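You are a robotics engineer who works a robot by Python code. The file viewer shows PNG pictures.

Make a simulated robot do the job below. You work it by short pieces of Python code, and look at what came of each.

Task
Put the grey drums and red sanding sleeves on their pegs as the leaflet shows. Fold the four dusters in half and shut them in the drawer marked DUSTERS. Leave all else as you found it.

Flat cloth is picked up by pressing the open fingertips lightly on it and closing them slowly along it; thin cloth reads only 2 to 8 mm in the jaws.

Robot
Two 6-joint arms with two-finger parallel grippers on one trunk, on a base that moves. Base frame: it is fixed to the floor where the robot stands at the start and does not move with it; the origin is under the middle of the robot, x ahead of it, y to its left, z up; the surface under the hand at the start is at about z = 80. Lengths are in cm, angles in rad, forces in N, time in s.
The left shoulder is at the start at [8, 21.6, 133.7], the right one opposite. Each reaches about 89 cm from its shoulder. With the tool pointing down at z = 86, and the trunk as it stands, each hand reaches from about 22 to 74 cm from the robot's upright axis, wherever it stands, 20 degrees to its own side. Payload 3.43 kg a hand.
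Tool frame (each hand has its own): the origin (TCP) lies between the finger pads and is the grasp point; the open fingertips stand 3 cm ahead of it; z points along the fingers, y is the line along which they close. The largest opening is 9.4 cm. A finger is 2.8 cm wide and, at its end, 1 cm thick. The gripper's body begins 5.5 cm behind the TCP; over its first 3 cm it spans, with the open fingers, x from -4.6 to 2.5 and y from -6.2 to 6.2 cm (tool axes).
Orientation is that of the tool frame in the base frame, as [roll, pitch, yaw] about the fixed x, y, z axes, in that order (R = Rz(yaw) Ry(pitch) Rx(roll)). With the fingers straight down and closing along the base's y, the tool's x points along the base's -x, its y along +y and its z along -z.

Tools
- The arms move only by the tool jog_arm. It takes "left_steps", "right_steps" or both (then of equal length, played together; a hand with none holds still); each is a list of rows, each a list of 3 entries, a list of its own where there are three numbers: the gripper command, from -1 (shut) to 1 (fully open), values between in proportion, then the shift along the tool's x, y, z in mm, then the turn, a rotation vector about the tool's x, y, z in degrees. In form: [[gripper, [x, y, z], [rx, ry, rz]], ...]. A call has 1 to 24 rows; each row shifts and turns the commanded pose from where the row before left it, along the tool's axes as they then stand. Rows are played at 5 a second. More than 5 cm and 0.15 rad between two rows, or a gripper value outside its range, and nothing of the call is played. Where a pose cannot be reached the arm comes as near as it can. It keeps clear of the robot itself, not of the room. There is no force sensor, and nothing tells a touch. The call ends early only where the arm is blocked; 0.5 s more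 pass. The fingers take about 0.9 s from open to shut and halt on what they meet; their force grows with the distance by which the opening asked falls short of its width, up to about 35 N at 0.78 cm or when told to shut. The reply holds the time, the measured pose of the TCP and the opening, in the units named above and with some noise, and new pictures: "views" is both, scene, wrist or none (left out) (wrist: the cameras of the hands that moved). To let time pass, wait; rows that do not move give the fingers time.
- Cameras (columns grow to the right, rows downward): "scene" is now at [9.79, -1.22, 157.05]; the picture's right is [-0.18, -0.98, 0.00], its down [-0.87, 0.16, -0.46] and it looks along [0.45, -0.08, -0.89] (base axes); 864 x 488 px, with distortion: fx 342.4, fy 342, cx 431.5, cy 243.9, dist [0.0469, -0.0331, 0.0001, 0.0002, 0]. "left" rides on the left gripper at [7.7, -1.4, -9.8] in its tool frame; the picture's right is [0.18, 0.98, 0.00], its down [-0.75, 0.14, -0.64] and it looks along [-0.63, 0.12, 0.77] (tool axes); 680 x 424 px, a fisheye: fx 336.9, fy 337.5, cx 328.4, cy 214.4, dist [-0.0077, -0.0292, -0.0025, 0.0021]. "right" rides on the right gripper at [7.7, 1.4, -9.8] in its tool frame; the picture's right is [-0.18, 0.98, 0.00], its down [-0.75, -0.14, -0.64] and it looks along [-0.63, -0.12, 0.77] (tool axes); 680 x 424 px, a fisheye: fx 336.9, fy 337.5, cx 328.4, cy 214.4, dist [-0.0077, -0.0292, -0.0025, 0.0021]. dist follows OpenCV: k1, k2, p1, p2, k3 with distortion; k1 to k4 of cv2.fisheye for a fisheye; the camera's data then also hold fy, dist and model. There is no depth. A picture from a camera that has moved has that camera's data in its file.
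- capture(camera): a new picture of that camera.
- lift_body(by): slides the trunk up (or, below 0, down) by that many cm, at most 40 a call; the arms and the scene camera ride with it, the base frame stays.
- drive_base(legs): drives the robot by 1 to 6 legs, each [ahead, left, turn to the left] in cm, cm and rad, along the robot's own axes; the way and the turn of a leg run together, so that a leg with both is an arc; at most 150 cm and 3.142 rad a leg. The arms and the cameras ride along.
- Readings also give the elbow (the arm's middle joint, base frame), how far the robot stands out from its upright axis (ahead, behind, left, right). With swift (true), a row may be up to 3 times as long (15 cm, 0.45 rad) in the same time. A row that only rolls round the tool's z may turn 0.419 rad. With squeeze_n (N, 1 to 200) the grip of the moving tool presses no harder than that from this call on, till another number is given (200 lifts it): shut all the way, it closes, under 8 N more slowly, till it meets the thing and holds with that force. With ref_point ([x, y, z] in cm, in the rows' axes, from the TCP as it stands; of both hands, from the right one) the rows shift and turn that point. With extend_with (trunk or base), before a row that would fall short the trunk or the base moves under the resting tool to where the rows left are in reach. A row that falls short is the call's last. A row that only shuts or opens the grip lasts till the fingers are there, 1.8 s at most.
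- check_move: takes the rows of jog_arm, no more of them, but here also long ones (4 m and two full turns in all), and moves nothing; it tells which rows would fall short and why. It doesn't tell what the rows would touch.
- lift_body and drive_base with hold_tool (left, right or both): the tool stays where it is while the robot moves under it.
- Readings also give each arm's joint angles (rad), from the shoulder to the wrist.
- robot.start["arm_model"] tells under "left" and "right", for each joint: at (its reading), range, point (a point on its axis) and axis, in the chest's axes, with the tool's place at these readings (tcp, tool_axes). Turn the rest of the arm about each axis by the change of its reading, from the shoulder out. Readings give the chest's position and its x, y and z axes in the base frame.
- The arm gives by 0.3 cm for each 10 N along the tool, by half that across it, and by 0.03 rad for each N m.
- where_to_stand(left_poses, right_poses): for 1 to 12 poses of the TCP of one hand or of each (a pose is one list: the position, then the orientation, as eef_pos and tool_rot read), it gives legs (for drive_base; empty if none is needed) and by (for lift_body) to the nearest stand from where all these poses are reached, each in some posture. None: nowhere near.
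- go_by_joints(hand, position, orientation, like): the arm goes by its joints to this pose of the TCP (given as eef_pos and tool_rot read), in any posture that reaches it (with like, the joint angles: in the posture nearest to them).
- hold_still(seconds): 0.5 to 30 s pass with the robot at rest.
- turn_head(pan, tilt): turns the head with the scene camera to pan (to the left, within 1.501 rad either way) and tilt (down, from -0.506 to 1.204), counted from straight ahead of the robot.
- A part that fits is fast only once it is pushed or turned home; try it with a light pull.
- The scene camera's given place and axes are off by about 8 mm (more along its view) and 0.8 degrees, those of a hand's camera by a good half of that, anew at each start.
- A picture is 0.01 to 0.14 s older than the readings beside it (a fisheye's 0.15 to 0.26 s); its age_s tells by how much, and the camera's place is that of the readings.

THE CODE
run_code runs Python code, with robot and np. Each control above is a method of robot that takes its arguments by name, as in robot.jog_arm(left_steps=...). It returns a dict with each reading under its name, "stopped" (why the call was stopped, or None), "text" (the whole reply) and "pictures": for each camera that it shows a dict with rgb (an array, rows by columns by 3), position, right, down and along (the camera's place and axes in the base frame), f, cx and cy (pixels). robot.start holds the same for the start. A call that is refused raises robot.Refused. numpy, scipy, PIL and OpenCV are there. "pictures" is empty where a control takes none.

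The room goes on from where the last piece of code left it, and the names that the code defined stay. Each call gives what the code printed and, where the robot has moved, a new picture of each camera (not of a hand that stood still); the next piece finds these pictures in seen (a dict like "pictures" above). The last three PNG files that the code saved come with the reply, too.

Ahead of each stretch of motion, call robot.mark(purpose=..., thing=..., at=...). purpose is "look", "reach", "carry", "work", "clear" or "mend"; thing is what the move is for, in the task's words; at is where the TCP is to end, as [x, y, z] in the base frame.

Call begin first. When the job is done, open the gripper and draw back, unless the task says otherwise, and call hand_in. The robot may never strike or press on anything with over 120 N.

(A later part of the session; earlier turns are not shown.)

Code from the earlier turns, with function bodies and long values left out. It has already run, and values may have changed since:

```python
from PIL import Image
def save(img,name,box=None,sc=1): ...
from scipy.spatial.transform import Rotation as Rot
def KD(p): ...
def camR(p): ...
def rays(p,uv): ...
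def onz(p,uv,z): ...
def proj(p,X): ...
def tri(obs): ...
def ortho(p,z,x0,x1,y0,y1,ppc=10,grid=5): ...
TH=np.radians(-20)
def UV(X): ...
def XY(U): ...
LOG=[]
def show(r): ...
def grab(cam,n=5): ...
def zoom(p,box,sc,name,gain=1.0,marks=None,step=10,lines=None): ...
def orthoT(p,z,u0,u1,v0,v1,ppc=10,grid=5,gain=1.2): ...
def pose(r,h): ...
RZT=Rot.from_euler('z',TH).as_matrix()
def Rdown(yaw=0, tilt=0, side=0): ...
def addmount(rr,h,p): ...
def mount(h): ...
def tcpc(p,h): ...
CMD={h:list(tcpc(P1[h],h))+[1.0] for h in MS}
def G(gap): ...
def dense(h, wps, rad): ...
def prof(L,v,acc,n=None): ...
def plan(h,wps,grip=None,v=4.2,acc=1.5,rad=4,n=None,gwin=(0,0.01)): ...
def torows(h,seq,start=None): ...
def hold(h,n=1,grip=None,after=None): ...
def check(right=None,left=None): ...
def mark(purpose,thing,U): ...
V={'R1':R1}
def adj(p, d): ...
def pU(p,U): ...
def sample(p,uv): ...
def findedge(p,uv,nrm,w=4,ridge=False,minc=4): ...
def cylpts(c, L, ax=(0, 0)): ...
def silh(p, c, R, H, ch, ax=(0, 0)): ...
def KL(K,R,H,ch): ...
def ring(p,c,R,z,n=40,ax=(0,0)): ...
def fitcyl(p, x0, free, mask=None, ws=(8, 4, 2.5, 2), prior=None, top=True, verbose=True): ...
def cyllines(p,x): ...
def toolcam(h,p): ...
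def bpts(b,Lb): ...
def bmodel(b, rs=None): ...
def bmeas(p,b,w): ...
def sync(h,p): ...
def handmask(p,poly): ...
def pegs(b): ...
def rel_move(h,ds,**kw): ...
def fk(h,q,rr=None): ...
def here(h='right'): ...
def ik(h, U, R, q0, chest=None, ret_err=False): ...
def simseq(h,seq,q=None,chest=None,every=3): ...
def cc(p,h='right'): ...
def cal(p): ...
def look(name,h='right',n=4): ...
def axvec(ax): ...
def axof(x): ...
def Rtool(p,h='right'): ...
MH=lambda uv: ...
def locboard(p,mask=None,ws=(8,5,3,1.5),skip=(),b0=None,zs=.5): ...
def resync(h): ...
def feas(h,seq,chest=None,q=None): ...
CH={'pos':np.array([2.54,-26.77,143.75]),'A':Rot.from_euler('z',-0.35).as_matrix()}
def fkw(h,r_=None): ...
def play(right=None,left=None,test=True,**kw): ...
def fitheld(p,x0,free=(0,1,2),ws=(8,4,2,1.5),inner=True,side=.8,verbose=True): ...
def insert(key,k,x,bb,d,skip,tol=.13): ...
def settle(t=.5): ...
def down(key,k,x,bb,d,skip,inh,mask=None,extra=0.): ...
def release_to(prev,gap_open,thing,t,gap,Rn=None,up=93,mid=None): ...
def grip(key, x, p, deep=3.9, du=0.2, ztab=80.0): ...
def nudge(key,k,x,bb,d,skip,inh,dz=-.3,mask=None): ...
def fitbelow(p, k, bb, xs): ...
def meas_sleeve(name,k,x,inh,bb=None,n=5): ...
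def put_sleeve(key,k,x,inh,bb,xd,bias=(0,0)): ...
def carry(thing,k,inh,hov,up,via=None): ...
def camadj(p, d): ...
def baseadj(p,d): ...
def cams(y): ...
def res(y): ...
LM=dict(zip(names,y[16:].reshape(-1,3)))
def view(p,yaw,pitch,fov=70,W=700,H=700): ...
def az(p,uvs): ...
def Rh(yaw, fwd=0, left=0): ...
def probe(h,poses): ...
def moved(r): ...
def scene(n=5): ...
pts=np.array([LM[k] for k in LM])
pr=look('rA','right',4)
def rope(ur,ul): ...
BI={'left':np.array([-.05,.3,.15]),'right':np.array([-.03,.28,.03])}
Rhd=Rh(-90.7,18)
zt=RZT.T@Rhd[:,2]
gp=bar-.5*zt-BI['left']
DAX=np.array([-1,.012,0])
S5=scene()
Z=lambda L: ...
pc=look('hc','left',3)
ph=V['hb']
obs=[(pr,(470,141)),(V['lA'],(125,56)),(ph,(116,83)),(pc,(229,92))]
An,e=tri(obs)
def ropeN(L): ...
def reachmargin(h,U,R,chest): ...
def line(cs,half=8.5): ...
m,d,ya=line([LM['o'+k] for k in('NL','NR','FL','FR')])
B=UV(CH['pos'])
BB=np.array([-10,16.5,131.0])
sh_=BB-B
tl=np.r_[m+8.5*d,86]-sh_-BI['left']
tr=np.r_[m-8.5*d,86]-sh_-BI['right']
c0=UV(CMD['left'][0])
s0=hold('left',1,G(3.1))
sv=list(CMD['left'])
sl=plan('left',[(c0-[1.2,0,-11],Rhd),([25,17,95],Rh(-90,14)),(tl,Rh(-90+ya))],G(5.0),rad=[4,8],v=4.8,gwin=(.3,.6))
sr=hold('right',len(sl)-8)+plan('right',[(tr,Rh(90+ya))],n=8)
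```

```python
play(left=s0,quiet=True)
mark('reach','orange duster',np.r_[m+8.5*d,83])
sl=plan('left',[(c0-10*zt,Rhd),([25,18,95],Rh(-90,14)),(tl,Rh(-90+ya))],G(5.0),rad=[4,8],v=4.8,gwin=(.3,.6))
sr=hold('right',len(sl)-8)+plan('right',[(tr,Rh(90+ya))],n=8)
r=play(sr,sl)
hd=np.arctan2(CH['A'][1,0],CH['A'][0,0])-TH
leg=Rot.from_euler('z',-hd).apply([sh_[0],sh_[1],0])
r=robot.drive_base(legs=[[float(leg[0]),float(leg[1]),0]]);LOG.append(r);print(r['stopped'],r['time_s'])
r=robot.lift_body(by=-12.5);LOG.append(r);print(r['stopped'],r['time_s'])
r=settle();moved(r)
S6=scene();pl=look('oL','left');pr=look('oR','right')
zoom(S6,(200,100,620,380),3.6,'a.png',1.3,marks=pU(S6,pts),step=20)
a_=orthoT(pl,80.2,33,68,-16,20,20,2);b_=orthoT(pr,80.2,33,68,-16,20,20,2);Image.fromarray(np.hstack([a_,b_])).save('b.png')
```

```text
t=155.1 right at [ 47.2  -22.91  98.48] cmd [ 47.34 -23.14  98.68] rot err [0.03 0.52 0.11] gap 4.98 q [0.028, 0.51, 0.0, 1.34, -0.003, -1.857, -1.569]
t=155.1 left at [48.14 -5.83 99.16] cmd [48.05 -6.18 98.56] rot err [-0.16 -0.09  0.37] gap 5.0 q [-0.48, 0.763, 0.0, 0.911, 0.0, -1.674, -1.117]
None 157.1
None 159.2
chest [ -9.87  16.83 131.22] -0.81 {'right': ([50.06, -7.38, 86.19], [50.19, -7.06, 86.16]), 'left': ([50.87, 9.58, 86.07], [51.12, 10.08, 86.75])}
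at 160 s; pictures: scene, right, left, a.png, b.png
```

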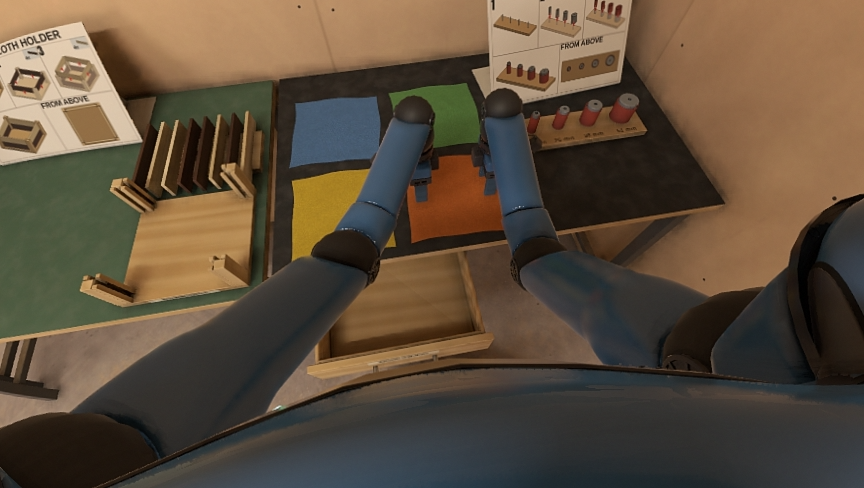

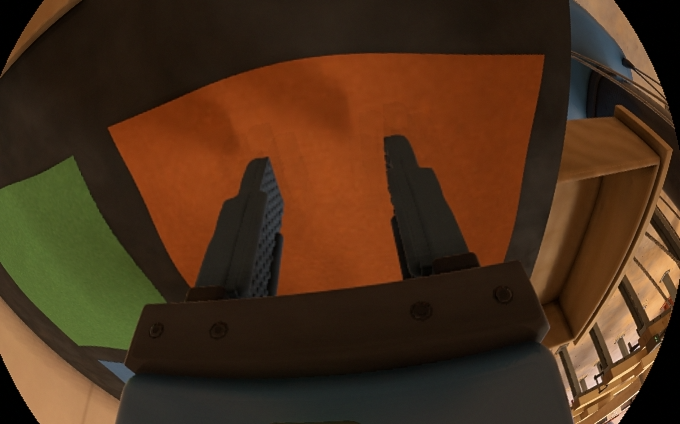

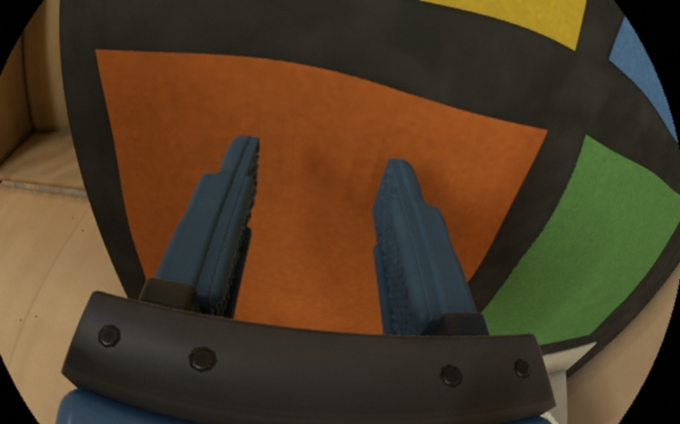

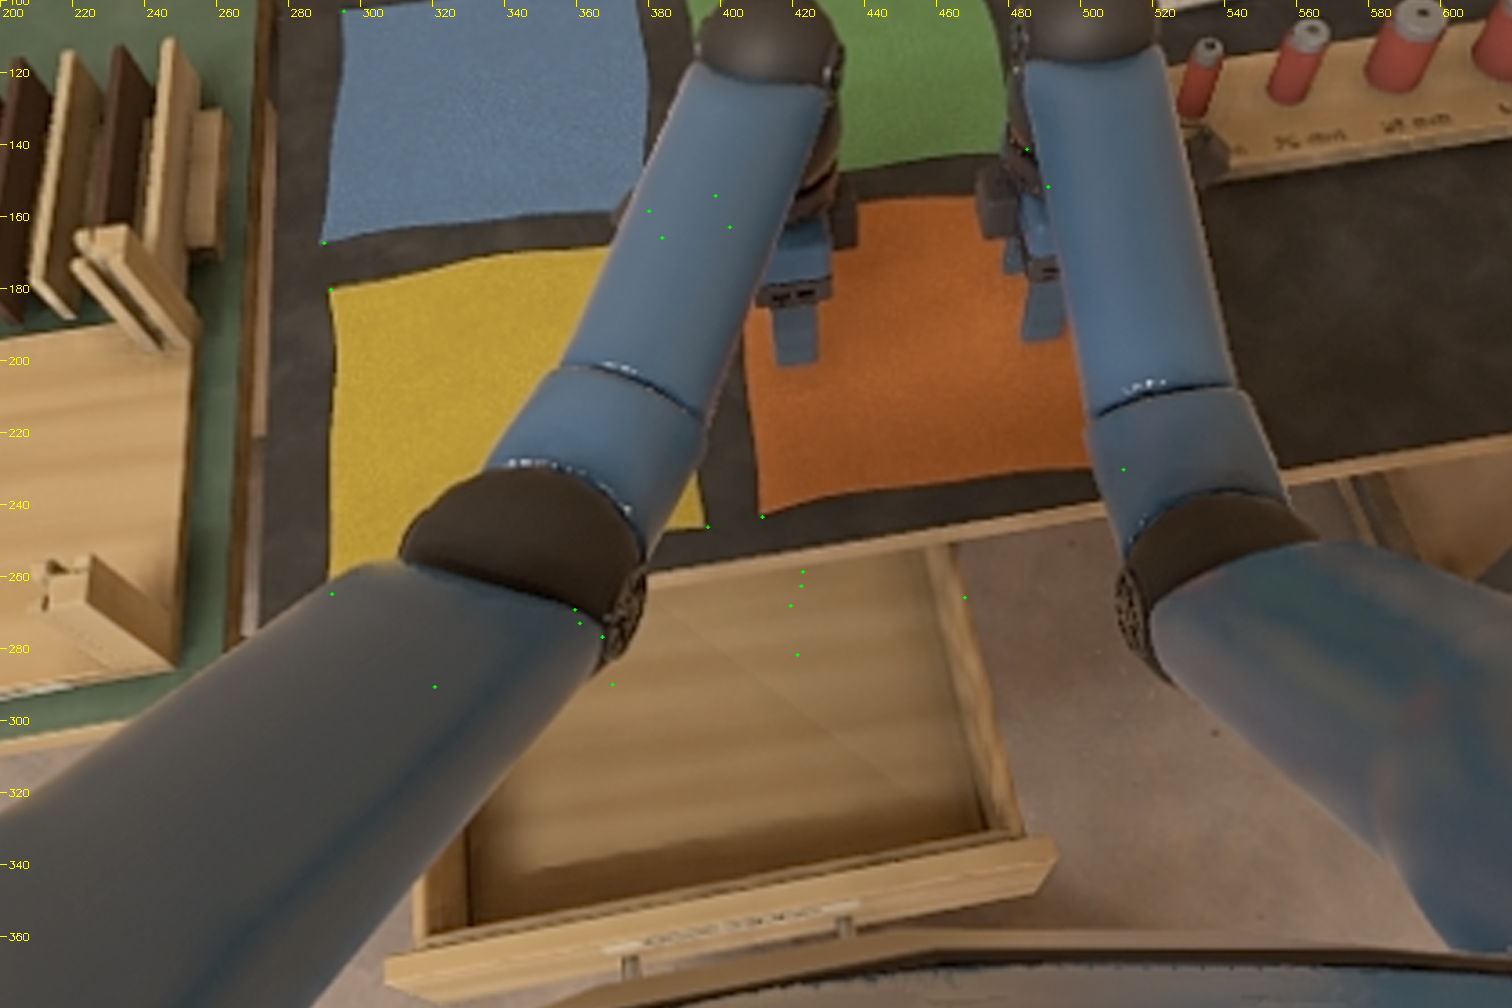

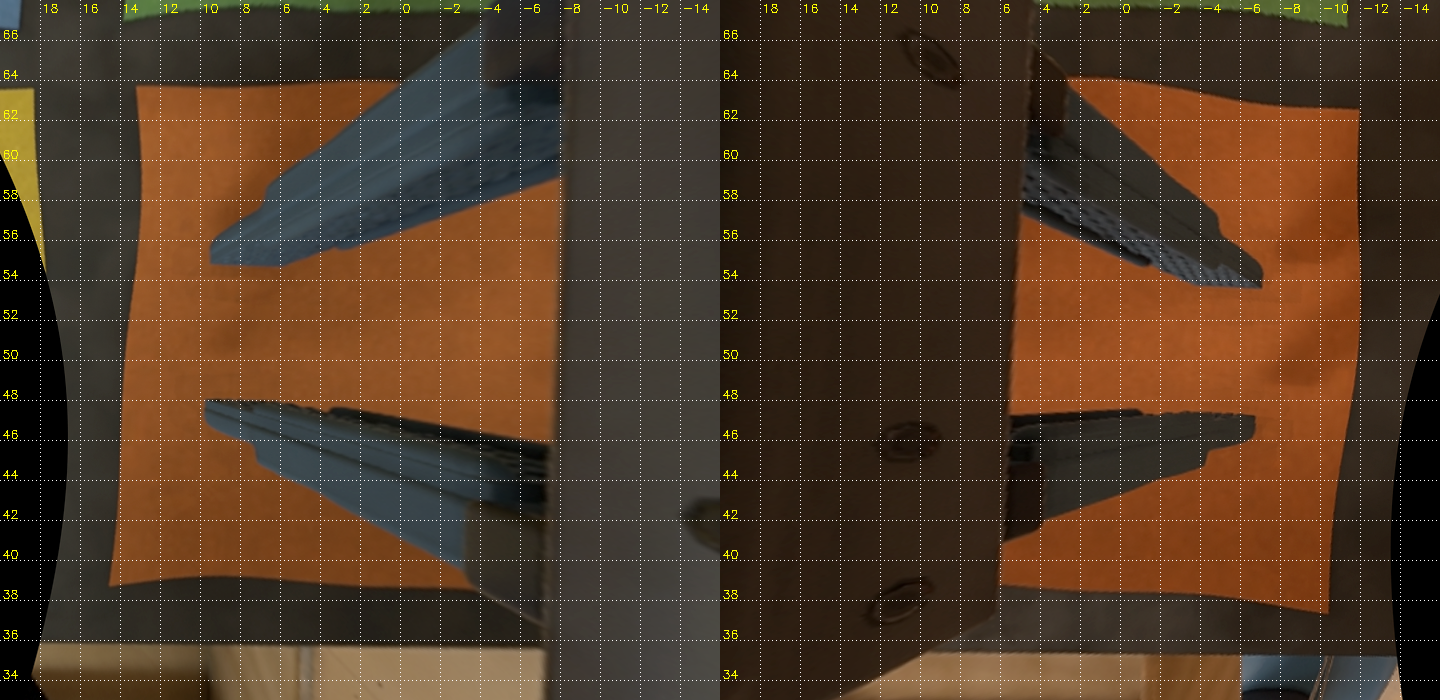

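```python
def both(tr,tl,Rr=None,Rl=None,grip=None,v=3,acc=1.2,rad=3,n=None,gwin=(0,.01)):
    # tr, tl: lists of bench points (aimed poses)
    W=lambda T,R:[(t,(R[i] if isinstance(R,list) else R)) for i,t in enumerate(T)]
    if n is None: n=max(len(plan('right',W(tr,Rr),grip,v,acc,rad)),len(plan('left',W(tl,Rl),grip,v,acc,rad)))
    return plan('right',W(tr,Rr),grip,v,acc,rad,n,gwin),plan('left',W(tl,Rl),grip,v,acc,rad,n,gwin)
def cm(h): return UV(CMD[h][0])
def st(): 
    print(' | '.join('%s fk %s err %s gap %.2f'%(h,here(h).round(2),(here(h)-cm(h)).round(2),LOG[-1][h+'_finger_gap']) for h in('right','left')))
er={h:here(h)-cm(h) for h in CMD}
mark('reach','orange duster',[51.3,10,83])
sr,sl=both([np.array([50.3,-7.1,83.45])-er['right']],[np.array([51.3,10,83.45])-er['left']],v=1.2,acc=.6)
r=play(sr,sl,quiet=True);st()
for i in range(2):
    sr,sl=both([cm('right')-[0,0,.4]],[cm('left')-[0,0,.4]],n=2)
    r=play(sr+sr[-1:],sl+sl[-1:],quiet=True);st()
    if i==0 and here('right')[2]>83.25 and here('left')[2]>83.25: break
pl=look('cL','left',3);pr=look('cR','right',3)
Image.fromarray(np.hstack([zoom(pl,(180,60,480,300),2.6,None,1.3,step=20),zoom(pr,(180,60,480,300),2.6,None,1.3,step=20)])).save('a.png')
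```

```text
right fk [50.31 -6.97 83.47] err [ 0.14  0.45 -0.01] gap 4.98 | left fk [51.16  9.93 83.34] err [0.11 0.43 0.57] gap 5.00
right fk [50.34 -7.05 83.13] err [0.17 0.37 0.05] gap 4.98 | left fk [51.25  9.87 83.16] err [0.2  0.37 0.79] gap 5.00
right fk [50.44 -7.06 83.13] err [0.27 0.36 0.45] gap 4.97 | left fk [51.34  9.83 83.1 ] err [0.29 0.33 1.13] gap 5.02
at 163 s; pictures: scene, right, left, a.png
```

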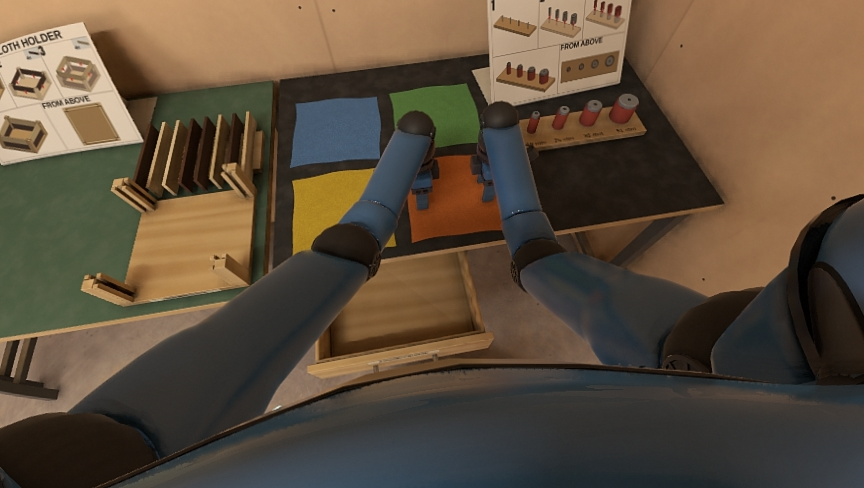

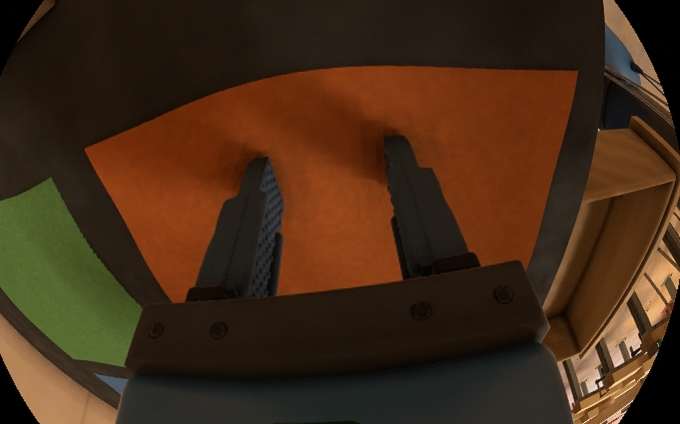

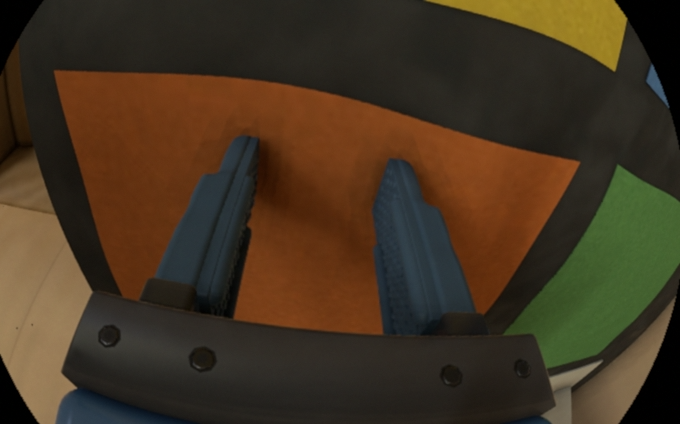

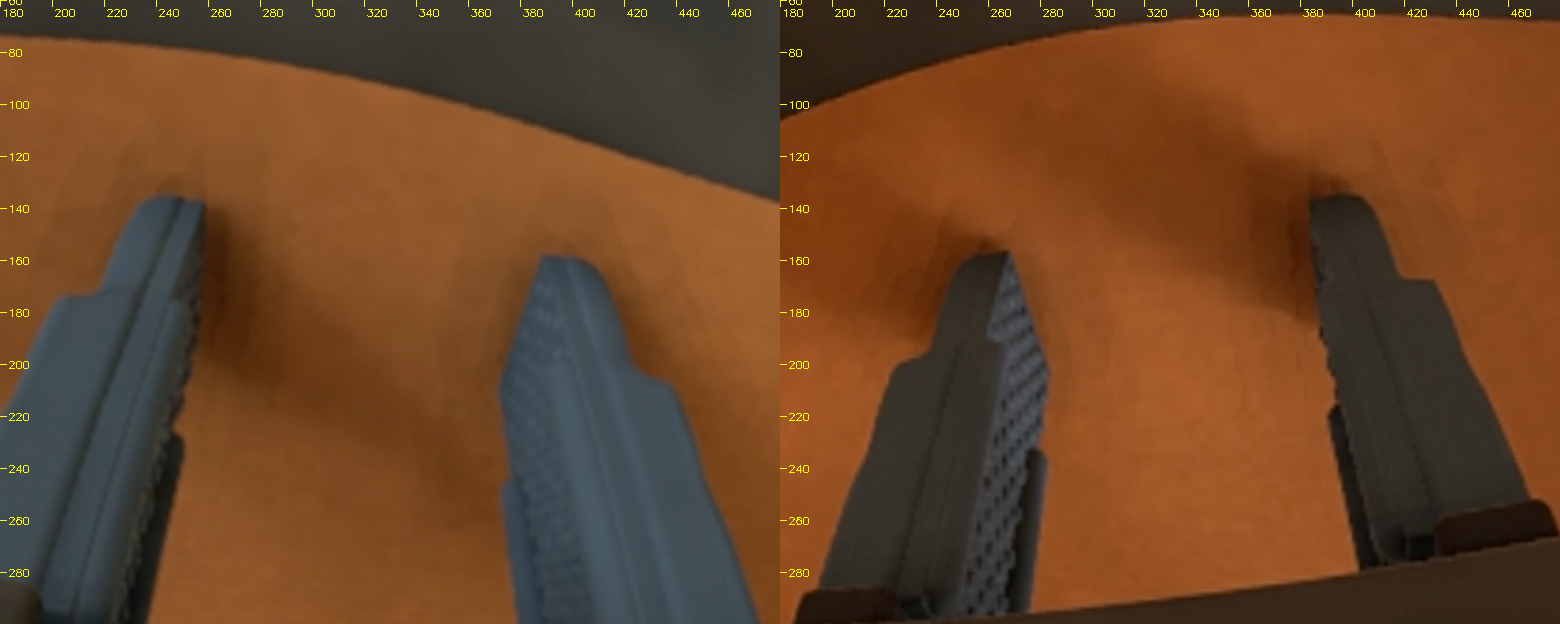

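```python
def closeseq(h,ease,g0=5.0,n=9):
    p0,R,_=CMD[h];return [[p0+np.array([0,0,ease*(i+1)/n]),R,G(g0*(1-(i+1)/n))] for i in range(n)]+[[p0+np.array([0,0,ease]),R,-1.]]*2
mark('work','orange duster',[51.3,10,83.1])
r=play(closeseq('right',.12),closeseq('left',.2),quiet=True,squeeze_n=200);st();print(r['time_s'])
pl=look('cL','left',3);pr=look('cR','right',3)
Image.fromarray(np.hstack([zoom(pl,(180,40,480,300),2.6,None,1.3,step=20),zoom(pr,(180,40,480,300),2.6,None,1.3,step=20)])).save('a.png')
a_=orthoT(pl,80.05,33,68,-16,20,20,2);b_=orthoT(pr,80.05,33,68,-16,20,20,2);Image.fromarray(np.hstack([a_,b_])).save('b.png')
```

```text
right fk [50.33 -7.16 83.12] err [0.16 0.26 0.32] gap 0.20 | left fk [51.42  9.85 83.09] err [0.37 0.35 0.92] gap 0.19
166.5
at 167 s; pictures: scene, right, left, a.png, b.png
```

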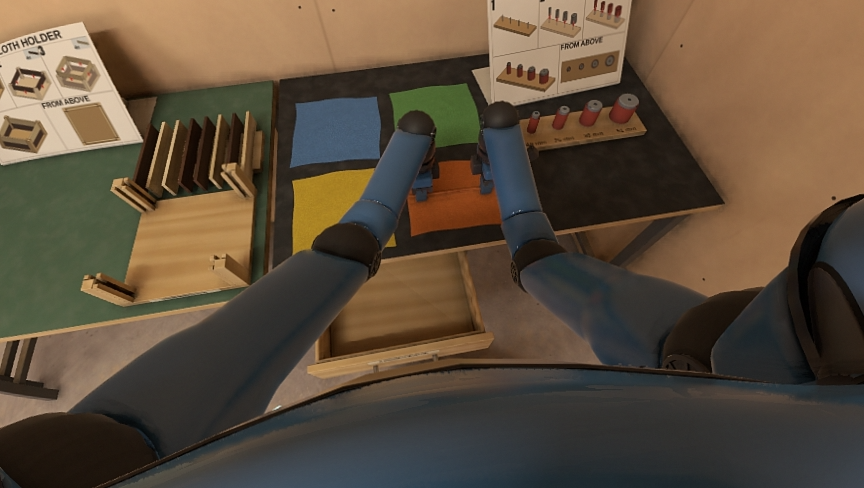

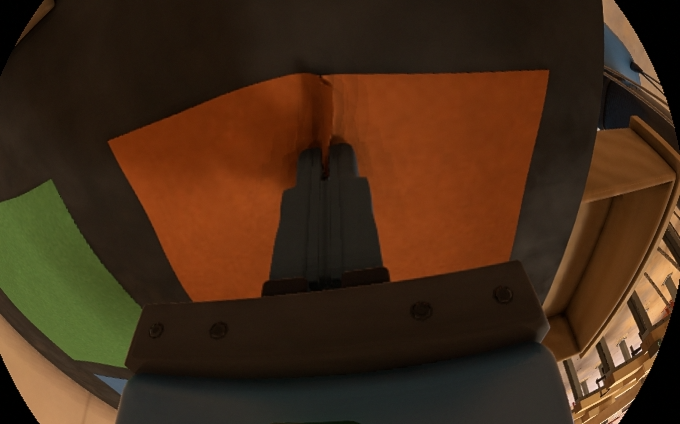

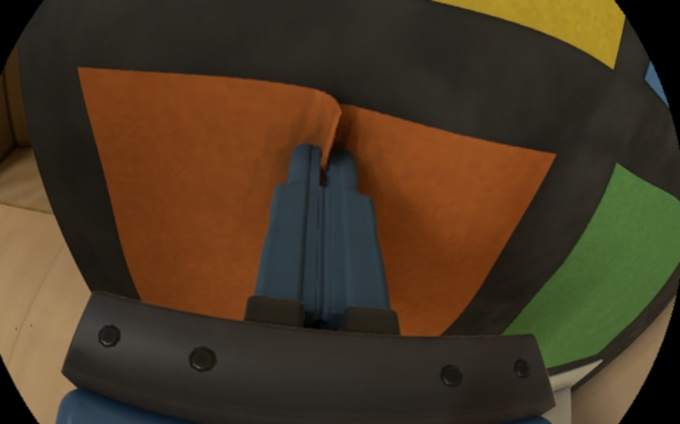

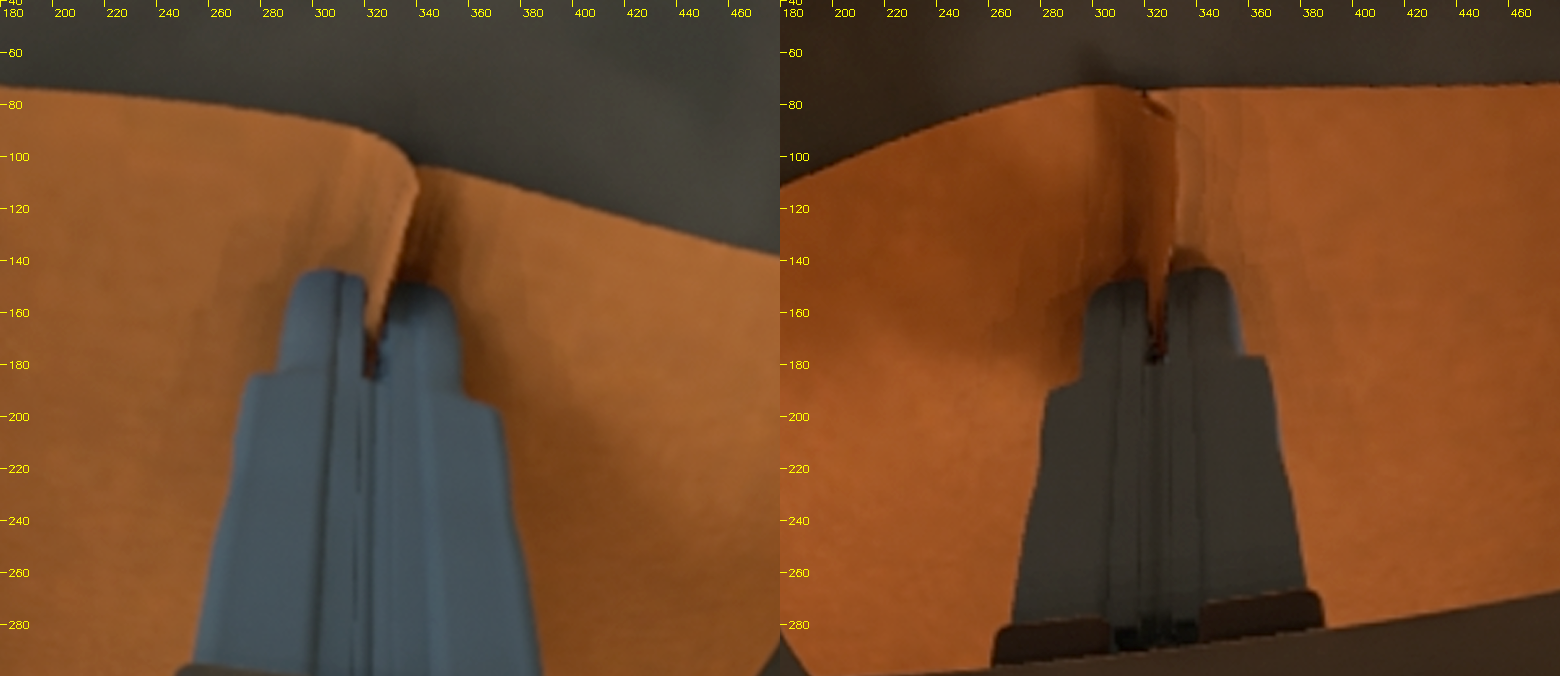

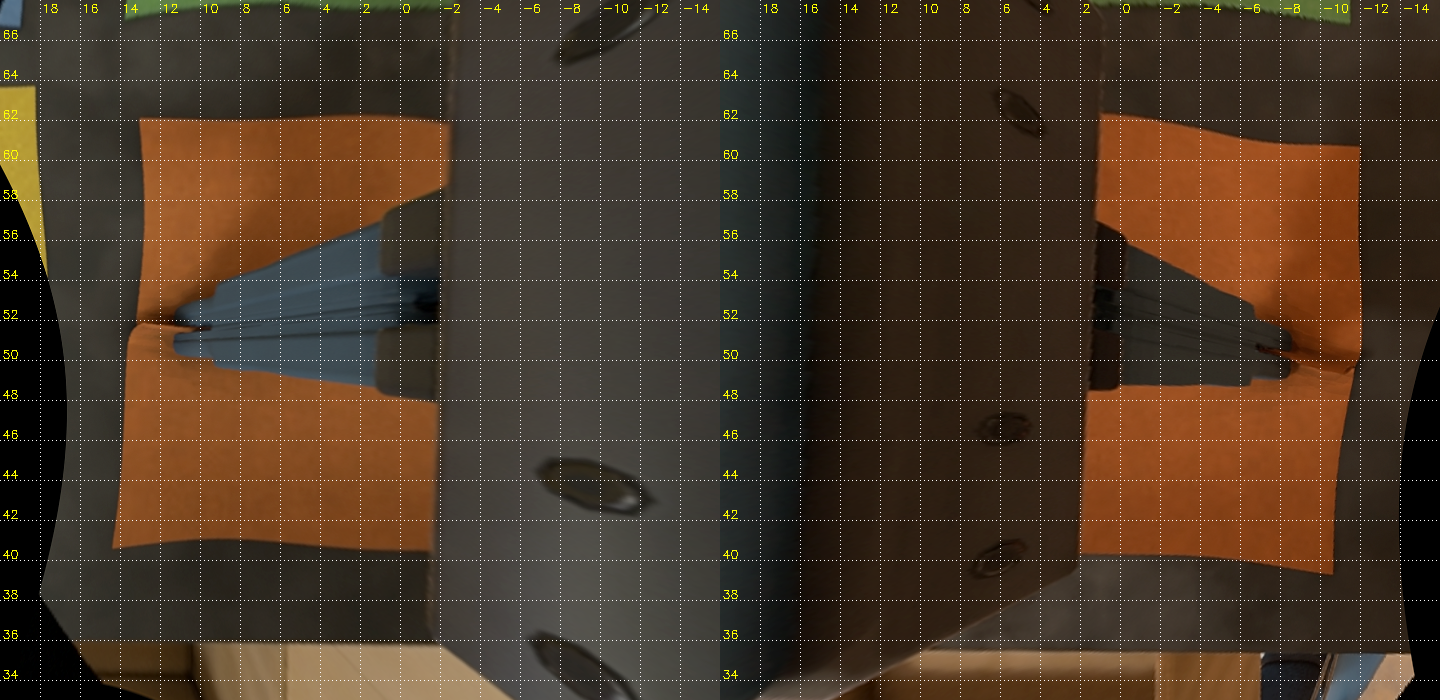

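```python
BI={'right':np.array([.1,.33,0.]),'left':np.array([.1,.4,.45])}
def spine(pts_,half=8.5,grip=None,v=3,acc=1,rad=3,n=None,gwin=(0,.01)):
    # pts_: (u,v,z of the fingertip line's middle, yaw, lean)
    T={'right':[],'left':[]};R={'right':[],'left':[]}
    for u,v_,z,ya,ln in pts_:
        d=np.array([-np.sin(np.radians(ya)),np.cos(np.radians(ya)),0])
        for h,sg in(('left',1),('right',-1)):
            Rr=Rot.from_euler('z',np.radians(ya)).as_matrix()@Rh(-90*sg,ln);zt=RZT.T@Rr[:,2]
            T[h].append(np.array([u,v_,z])+sg*half*d-3*zt-BI[h]);R[h].append(Rr)
    return both(T['right'],T['left'],R['right'],R['left'],grip,v,acc,rad,n,gwin)
def views(name,box=(0,0,680,424),sc=1.15):
    pl=look(name+'L','left',3);pr=look(name+'R','right',3)
    Image.fromarray(np.hstack([zoom(pl,box,sc,None,1.4,step=40),zoom(pr,box,sc,None,1.4,step=40)])).save('a.png');return pl,pr
m=(here('left')+here('right'))/2;print(m,np.linalg.norm(here('left')-here('right'))/2)
mark('work','orange duster',[49,9.9,94.3])
sr,sl=spine([(m[0],m[1],84,-3,3),(m[0]-.5,m[1],91.6,-2,16)],half=8.52,v=1.8,acc=.5)
print(len(sr))
r=play(sr+sr[-1:],sl+sl[-1:],quiet=True);st()
S7=scene();zoom(S7,(360,110,560,280),7,'b.png',1.3,step=20);
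```

```text
[50.88  1.35 83.11] 8.522595027477022
11
right fk [49.25 -6.96 94.39] err [ 0.1   0.51 -0.09] gap 0.20 | left fk [49.98  9.95 94.78] err [0.23 0.46 0.74] gap 0.19
at 170 s; pictures: scene, right, left, b.png
```

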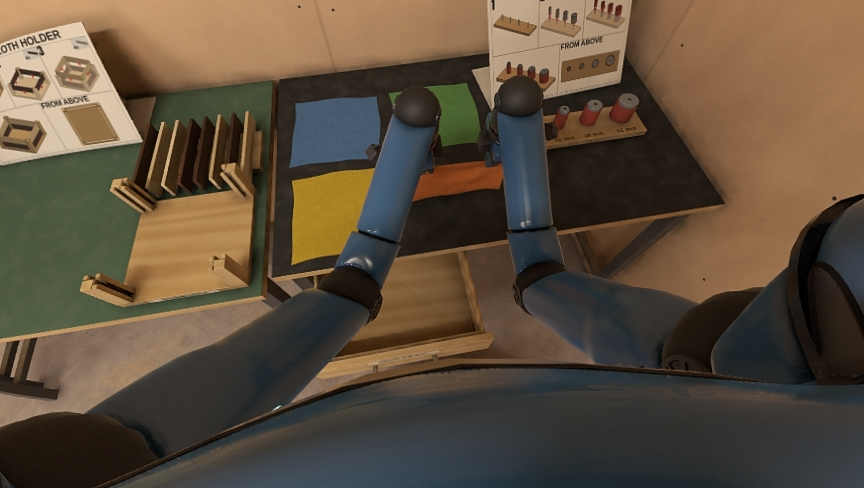

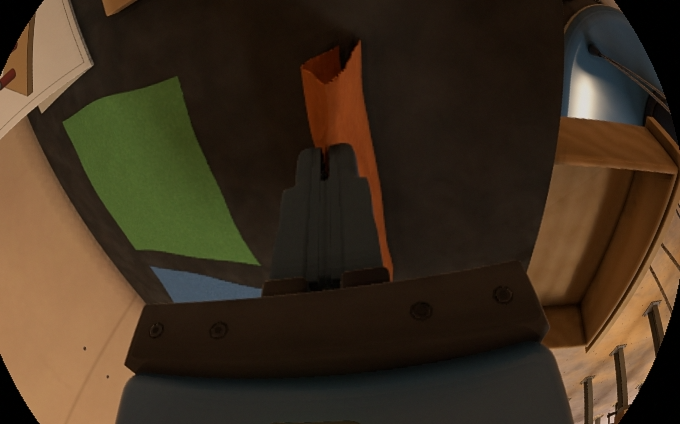

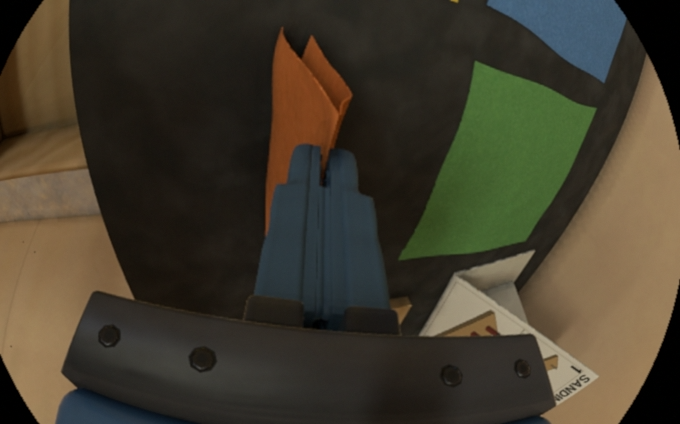

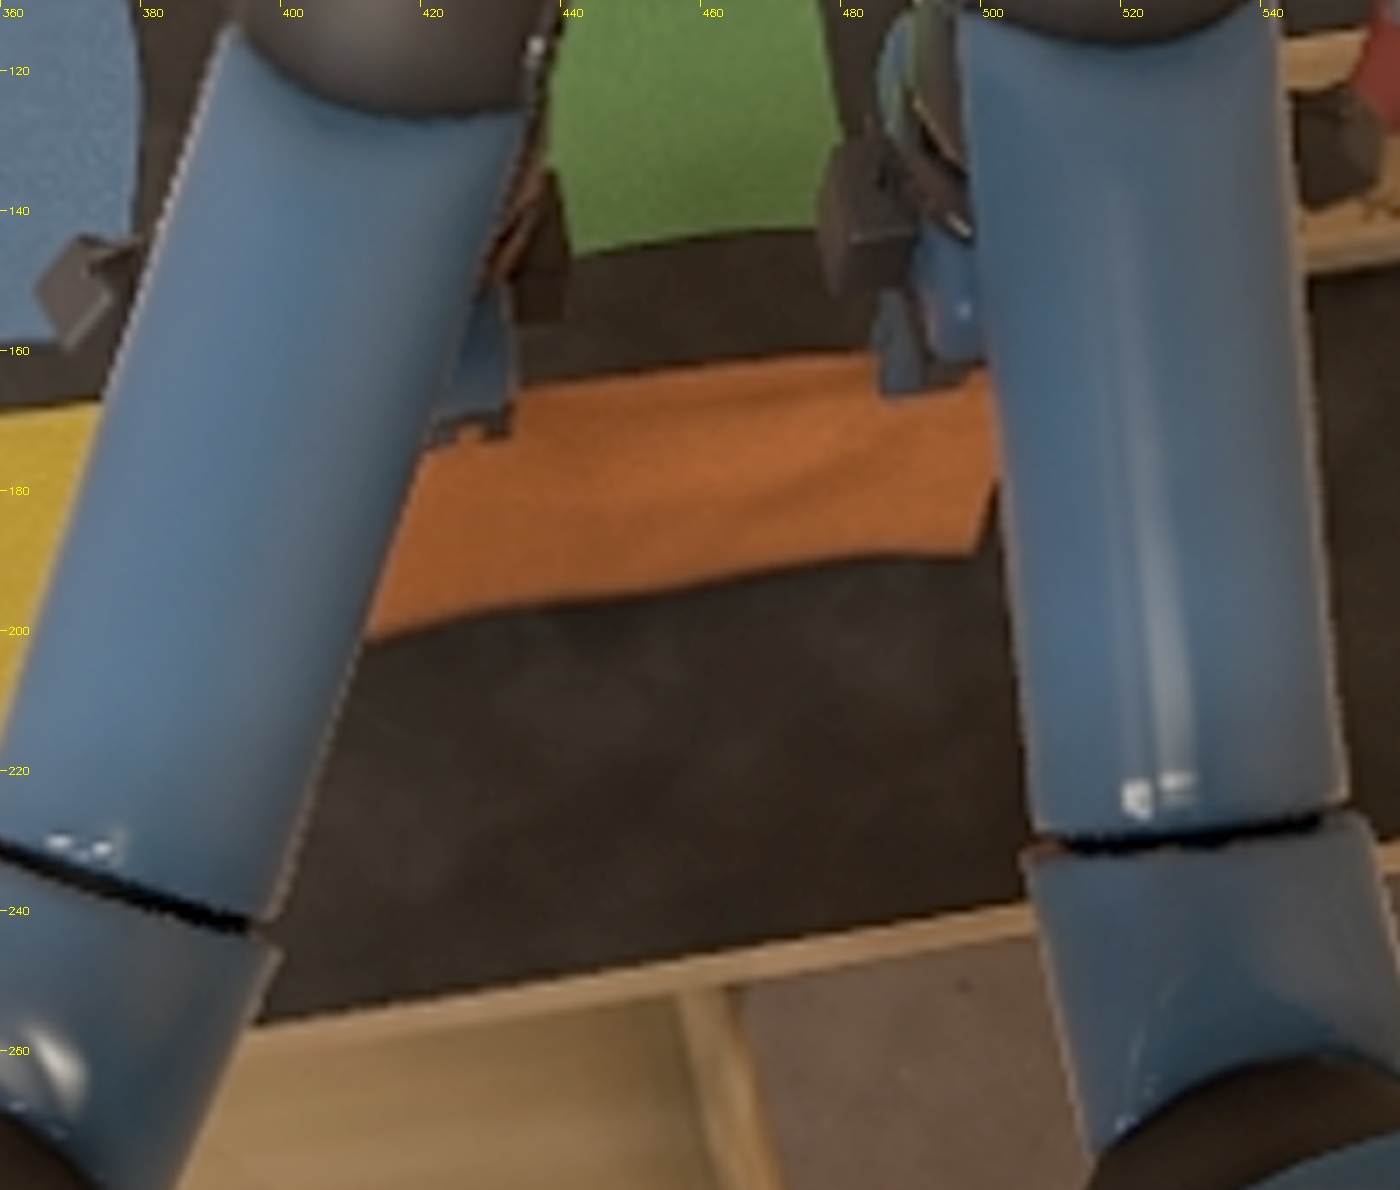

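```python
def chk(sr,sl):
    print(len(sr),feas('right',sr)[:3],feas('left',sl)[:3],robot.check_move(right_steps=torows('right',sr[:24]),left_steps=torows('left',sl[:24]))['text'])
sr,sl=spine([(38,9,91.6,-1,22),(32,20.3,89.5,-.7,22),(32,20.3,80,-.7,18)],half=8.5,v=3,acc=.6,rad=[8,4])
chk(sr,sl)
mark('carry','orange duster',[21,29,71])
r=play(sr+sr[-1:],sl+sl[-1:],quiet=True);st()
pl,pr=views('d1')
S7=scene();zoom(S7,(290,180,520,380),6,'b.png',1.3,step=20);
```

```text
17 [] [] every row is in reach
right fk [30.93 11.85 82.98] err [0.06 0.37 0.13] gap 0.20 | left fk [31.02 28.75 83.01] err [-0.05  0.34  0.6 ] gap 0.19
at 175 s; pictures: scene, right, left, a.png, b.png
```

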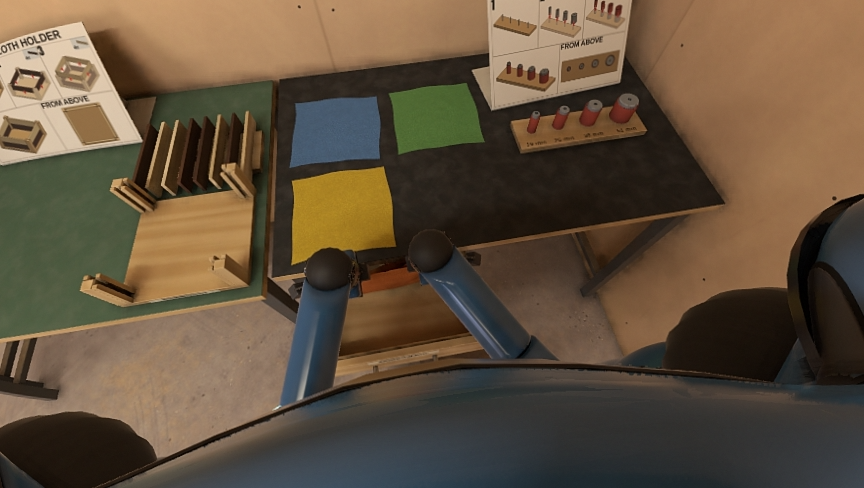

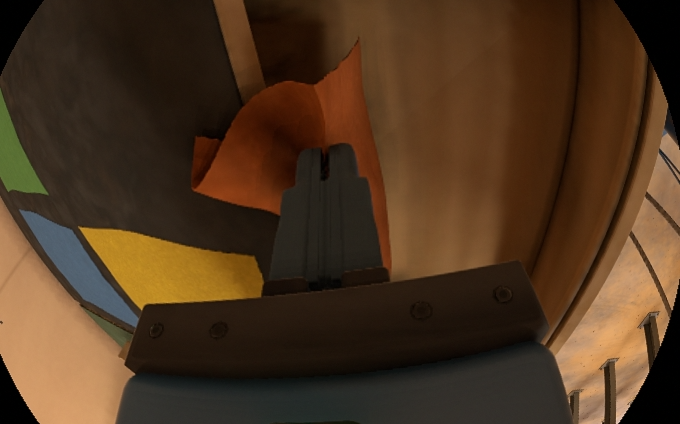

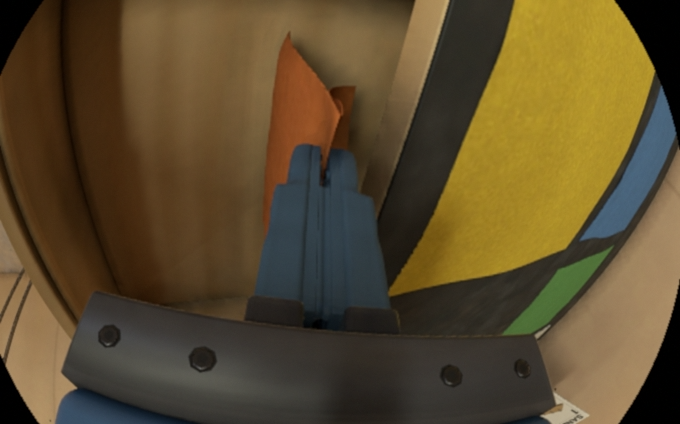

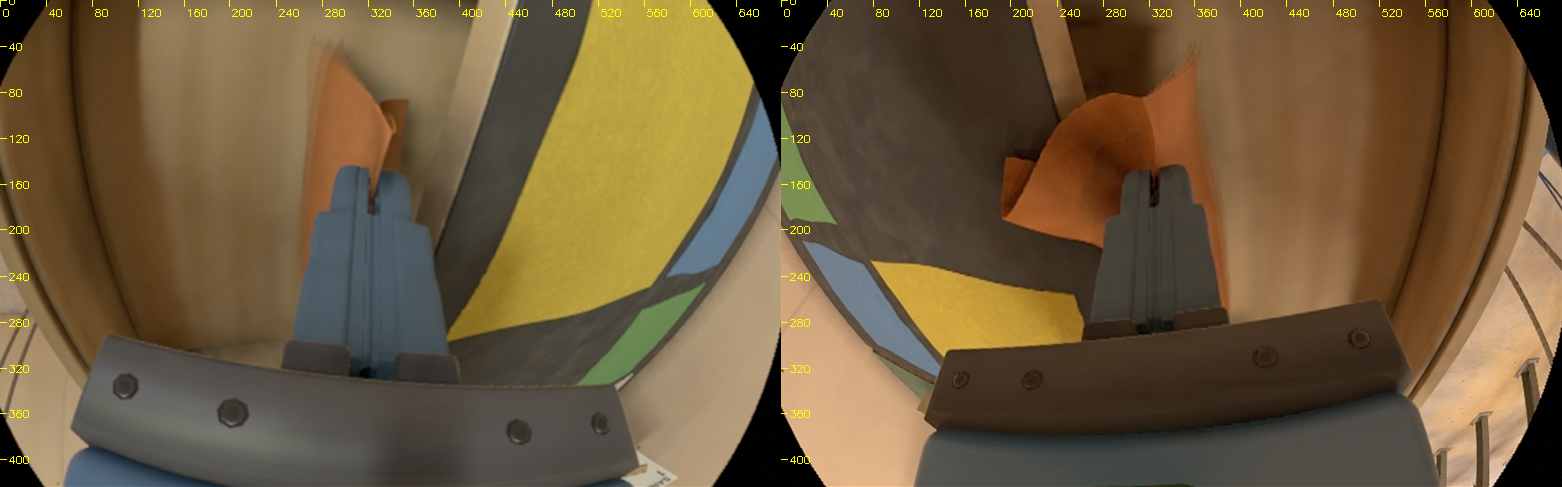

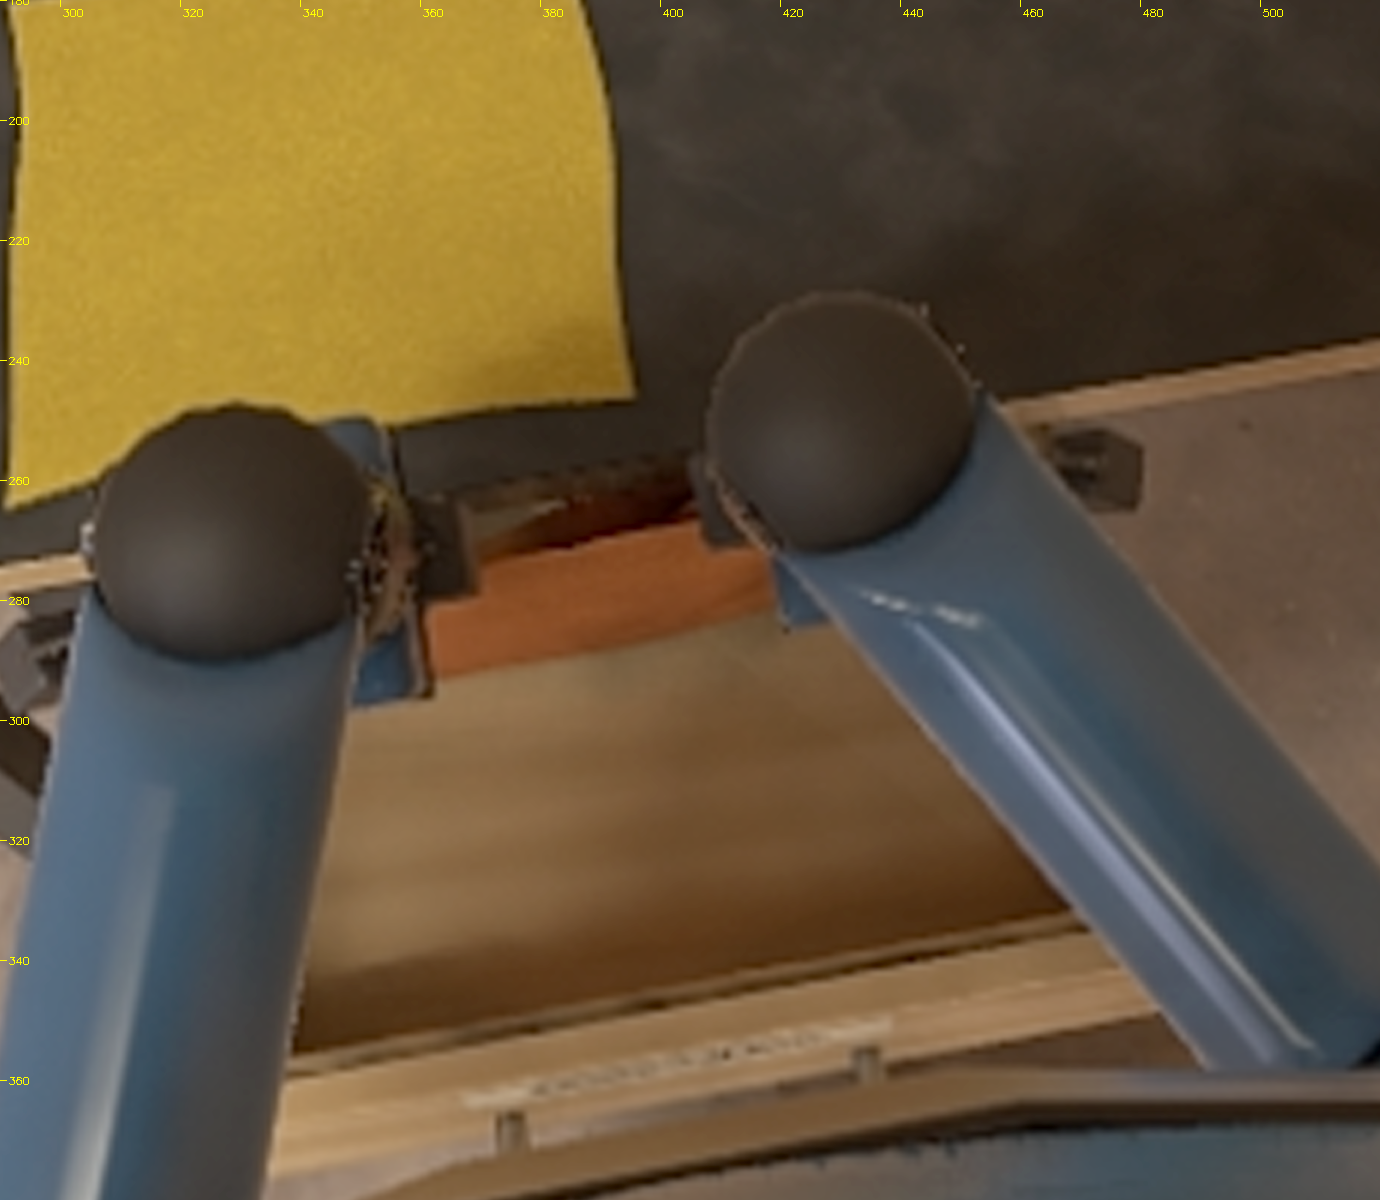

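```python
mark('mend','orange duster',[23.5,29,83.5])
sr,sl=spine([(24.3,20.3,80.7,-.7,18)],v=1.3,acc=.35)
r=play(sr+sr[-1:],sl+sl[-1:],quiet=True);st()
r=settle(1.0)
pl,pr=views('d1')
S7=scene();zoom(S7,(290,200,520,380),6,'b.png',1.3,step=20);
```

```text
right fk [23.12 11.89 83.64] err [-0.05  0.41  0.09] gap 0.20 | left fk [23.54 28.65 83.77] err [0.16 0.24 0.67] gap 0.19
at 179 s; pictures: scene, right, left, a.png, b.png
```

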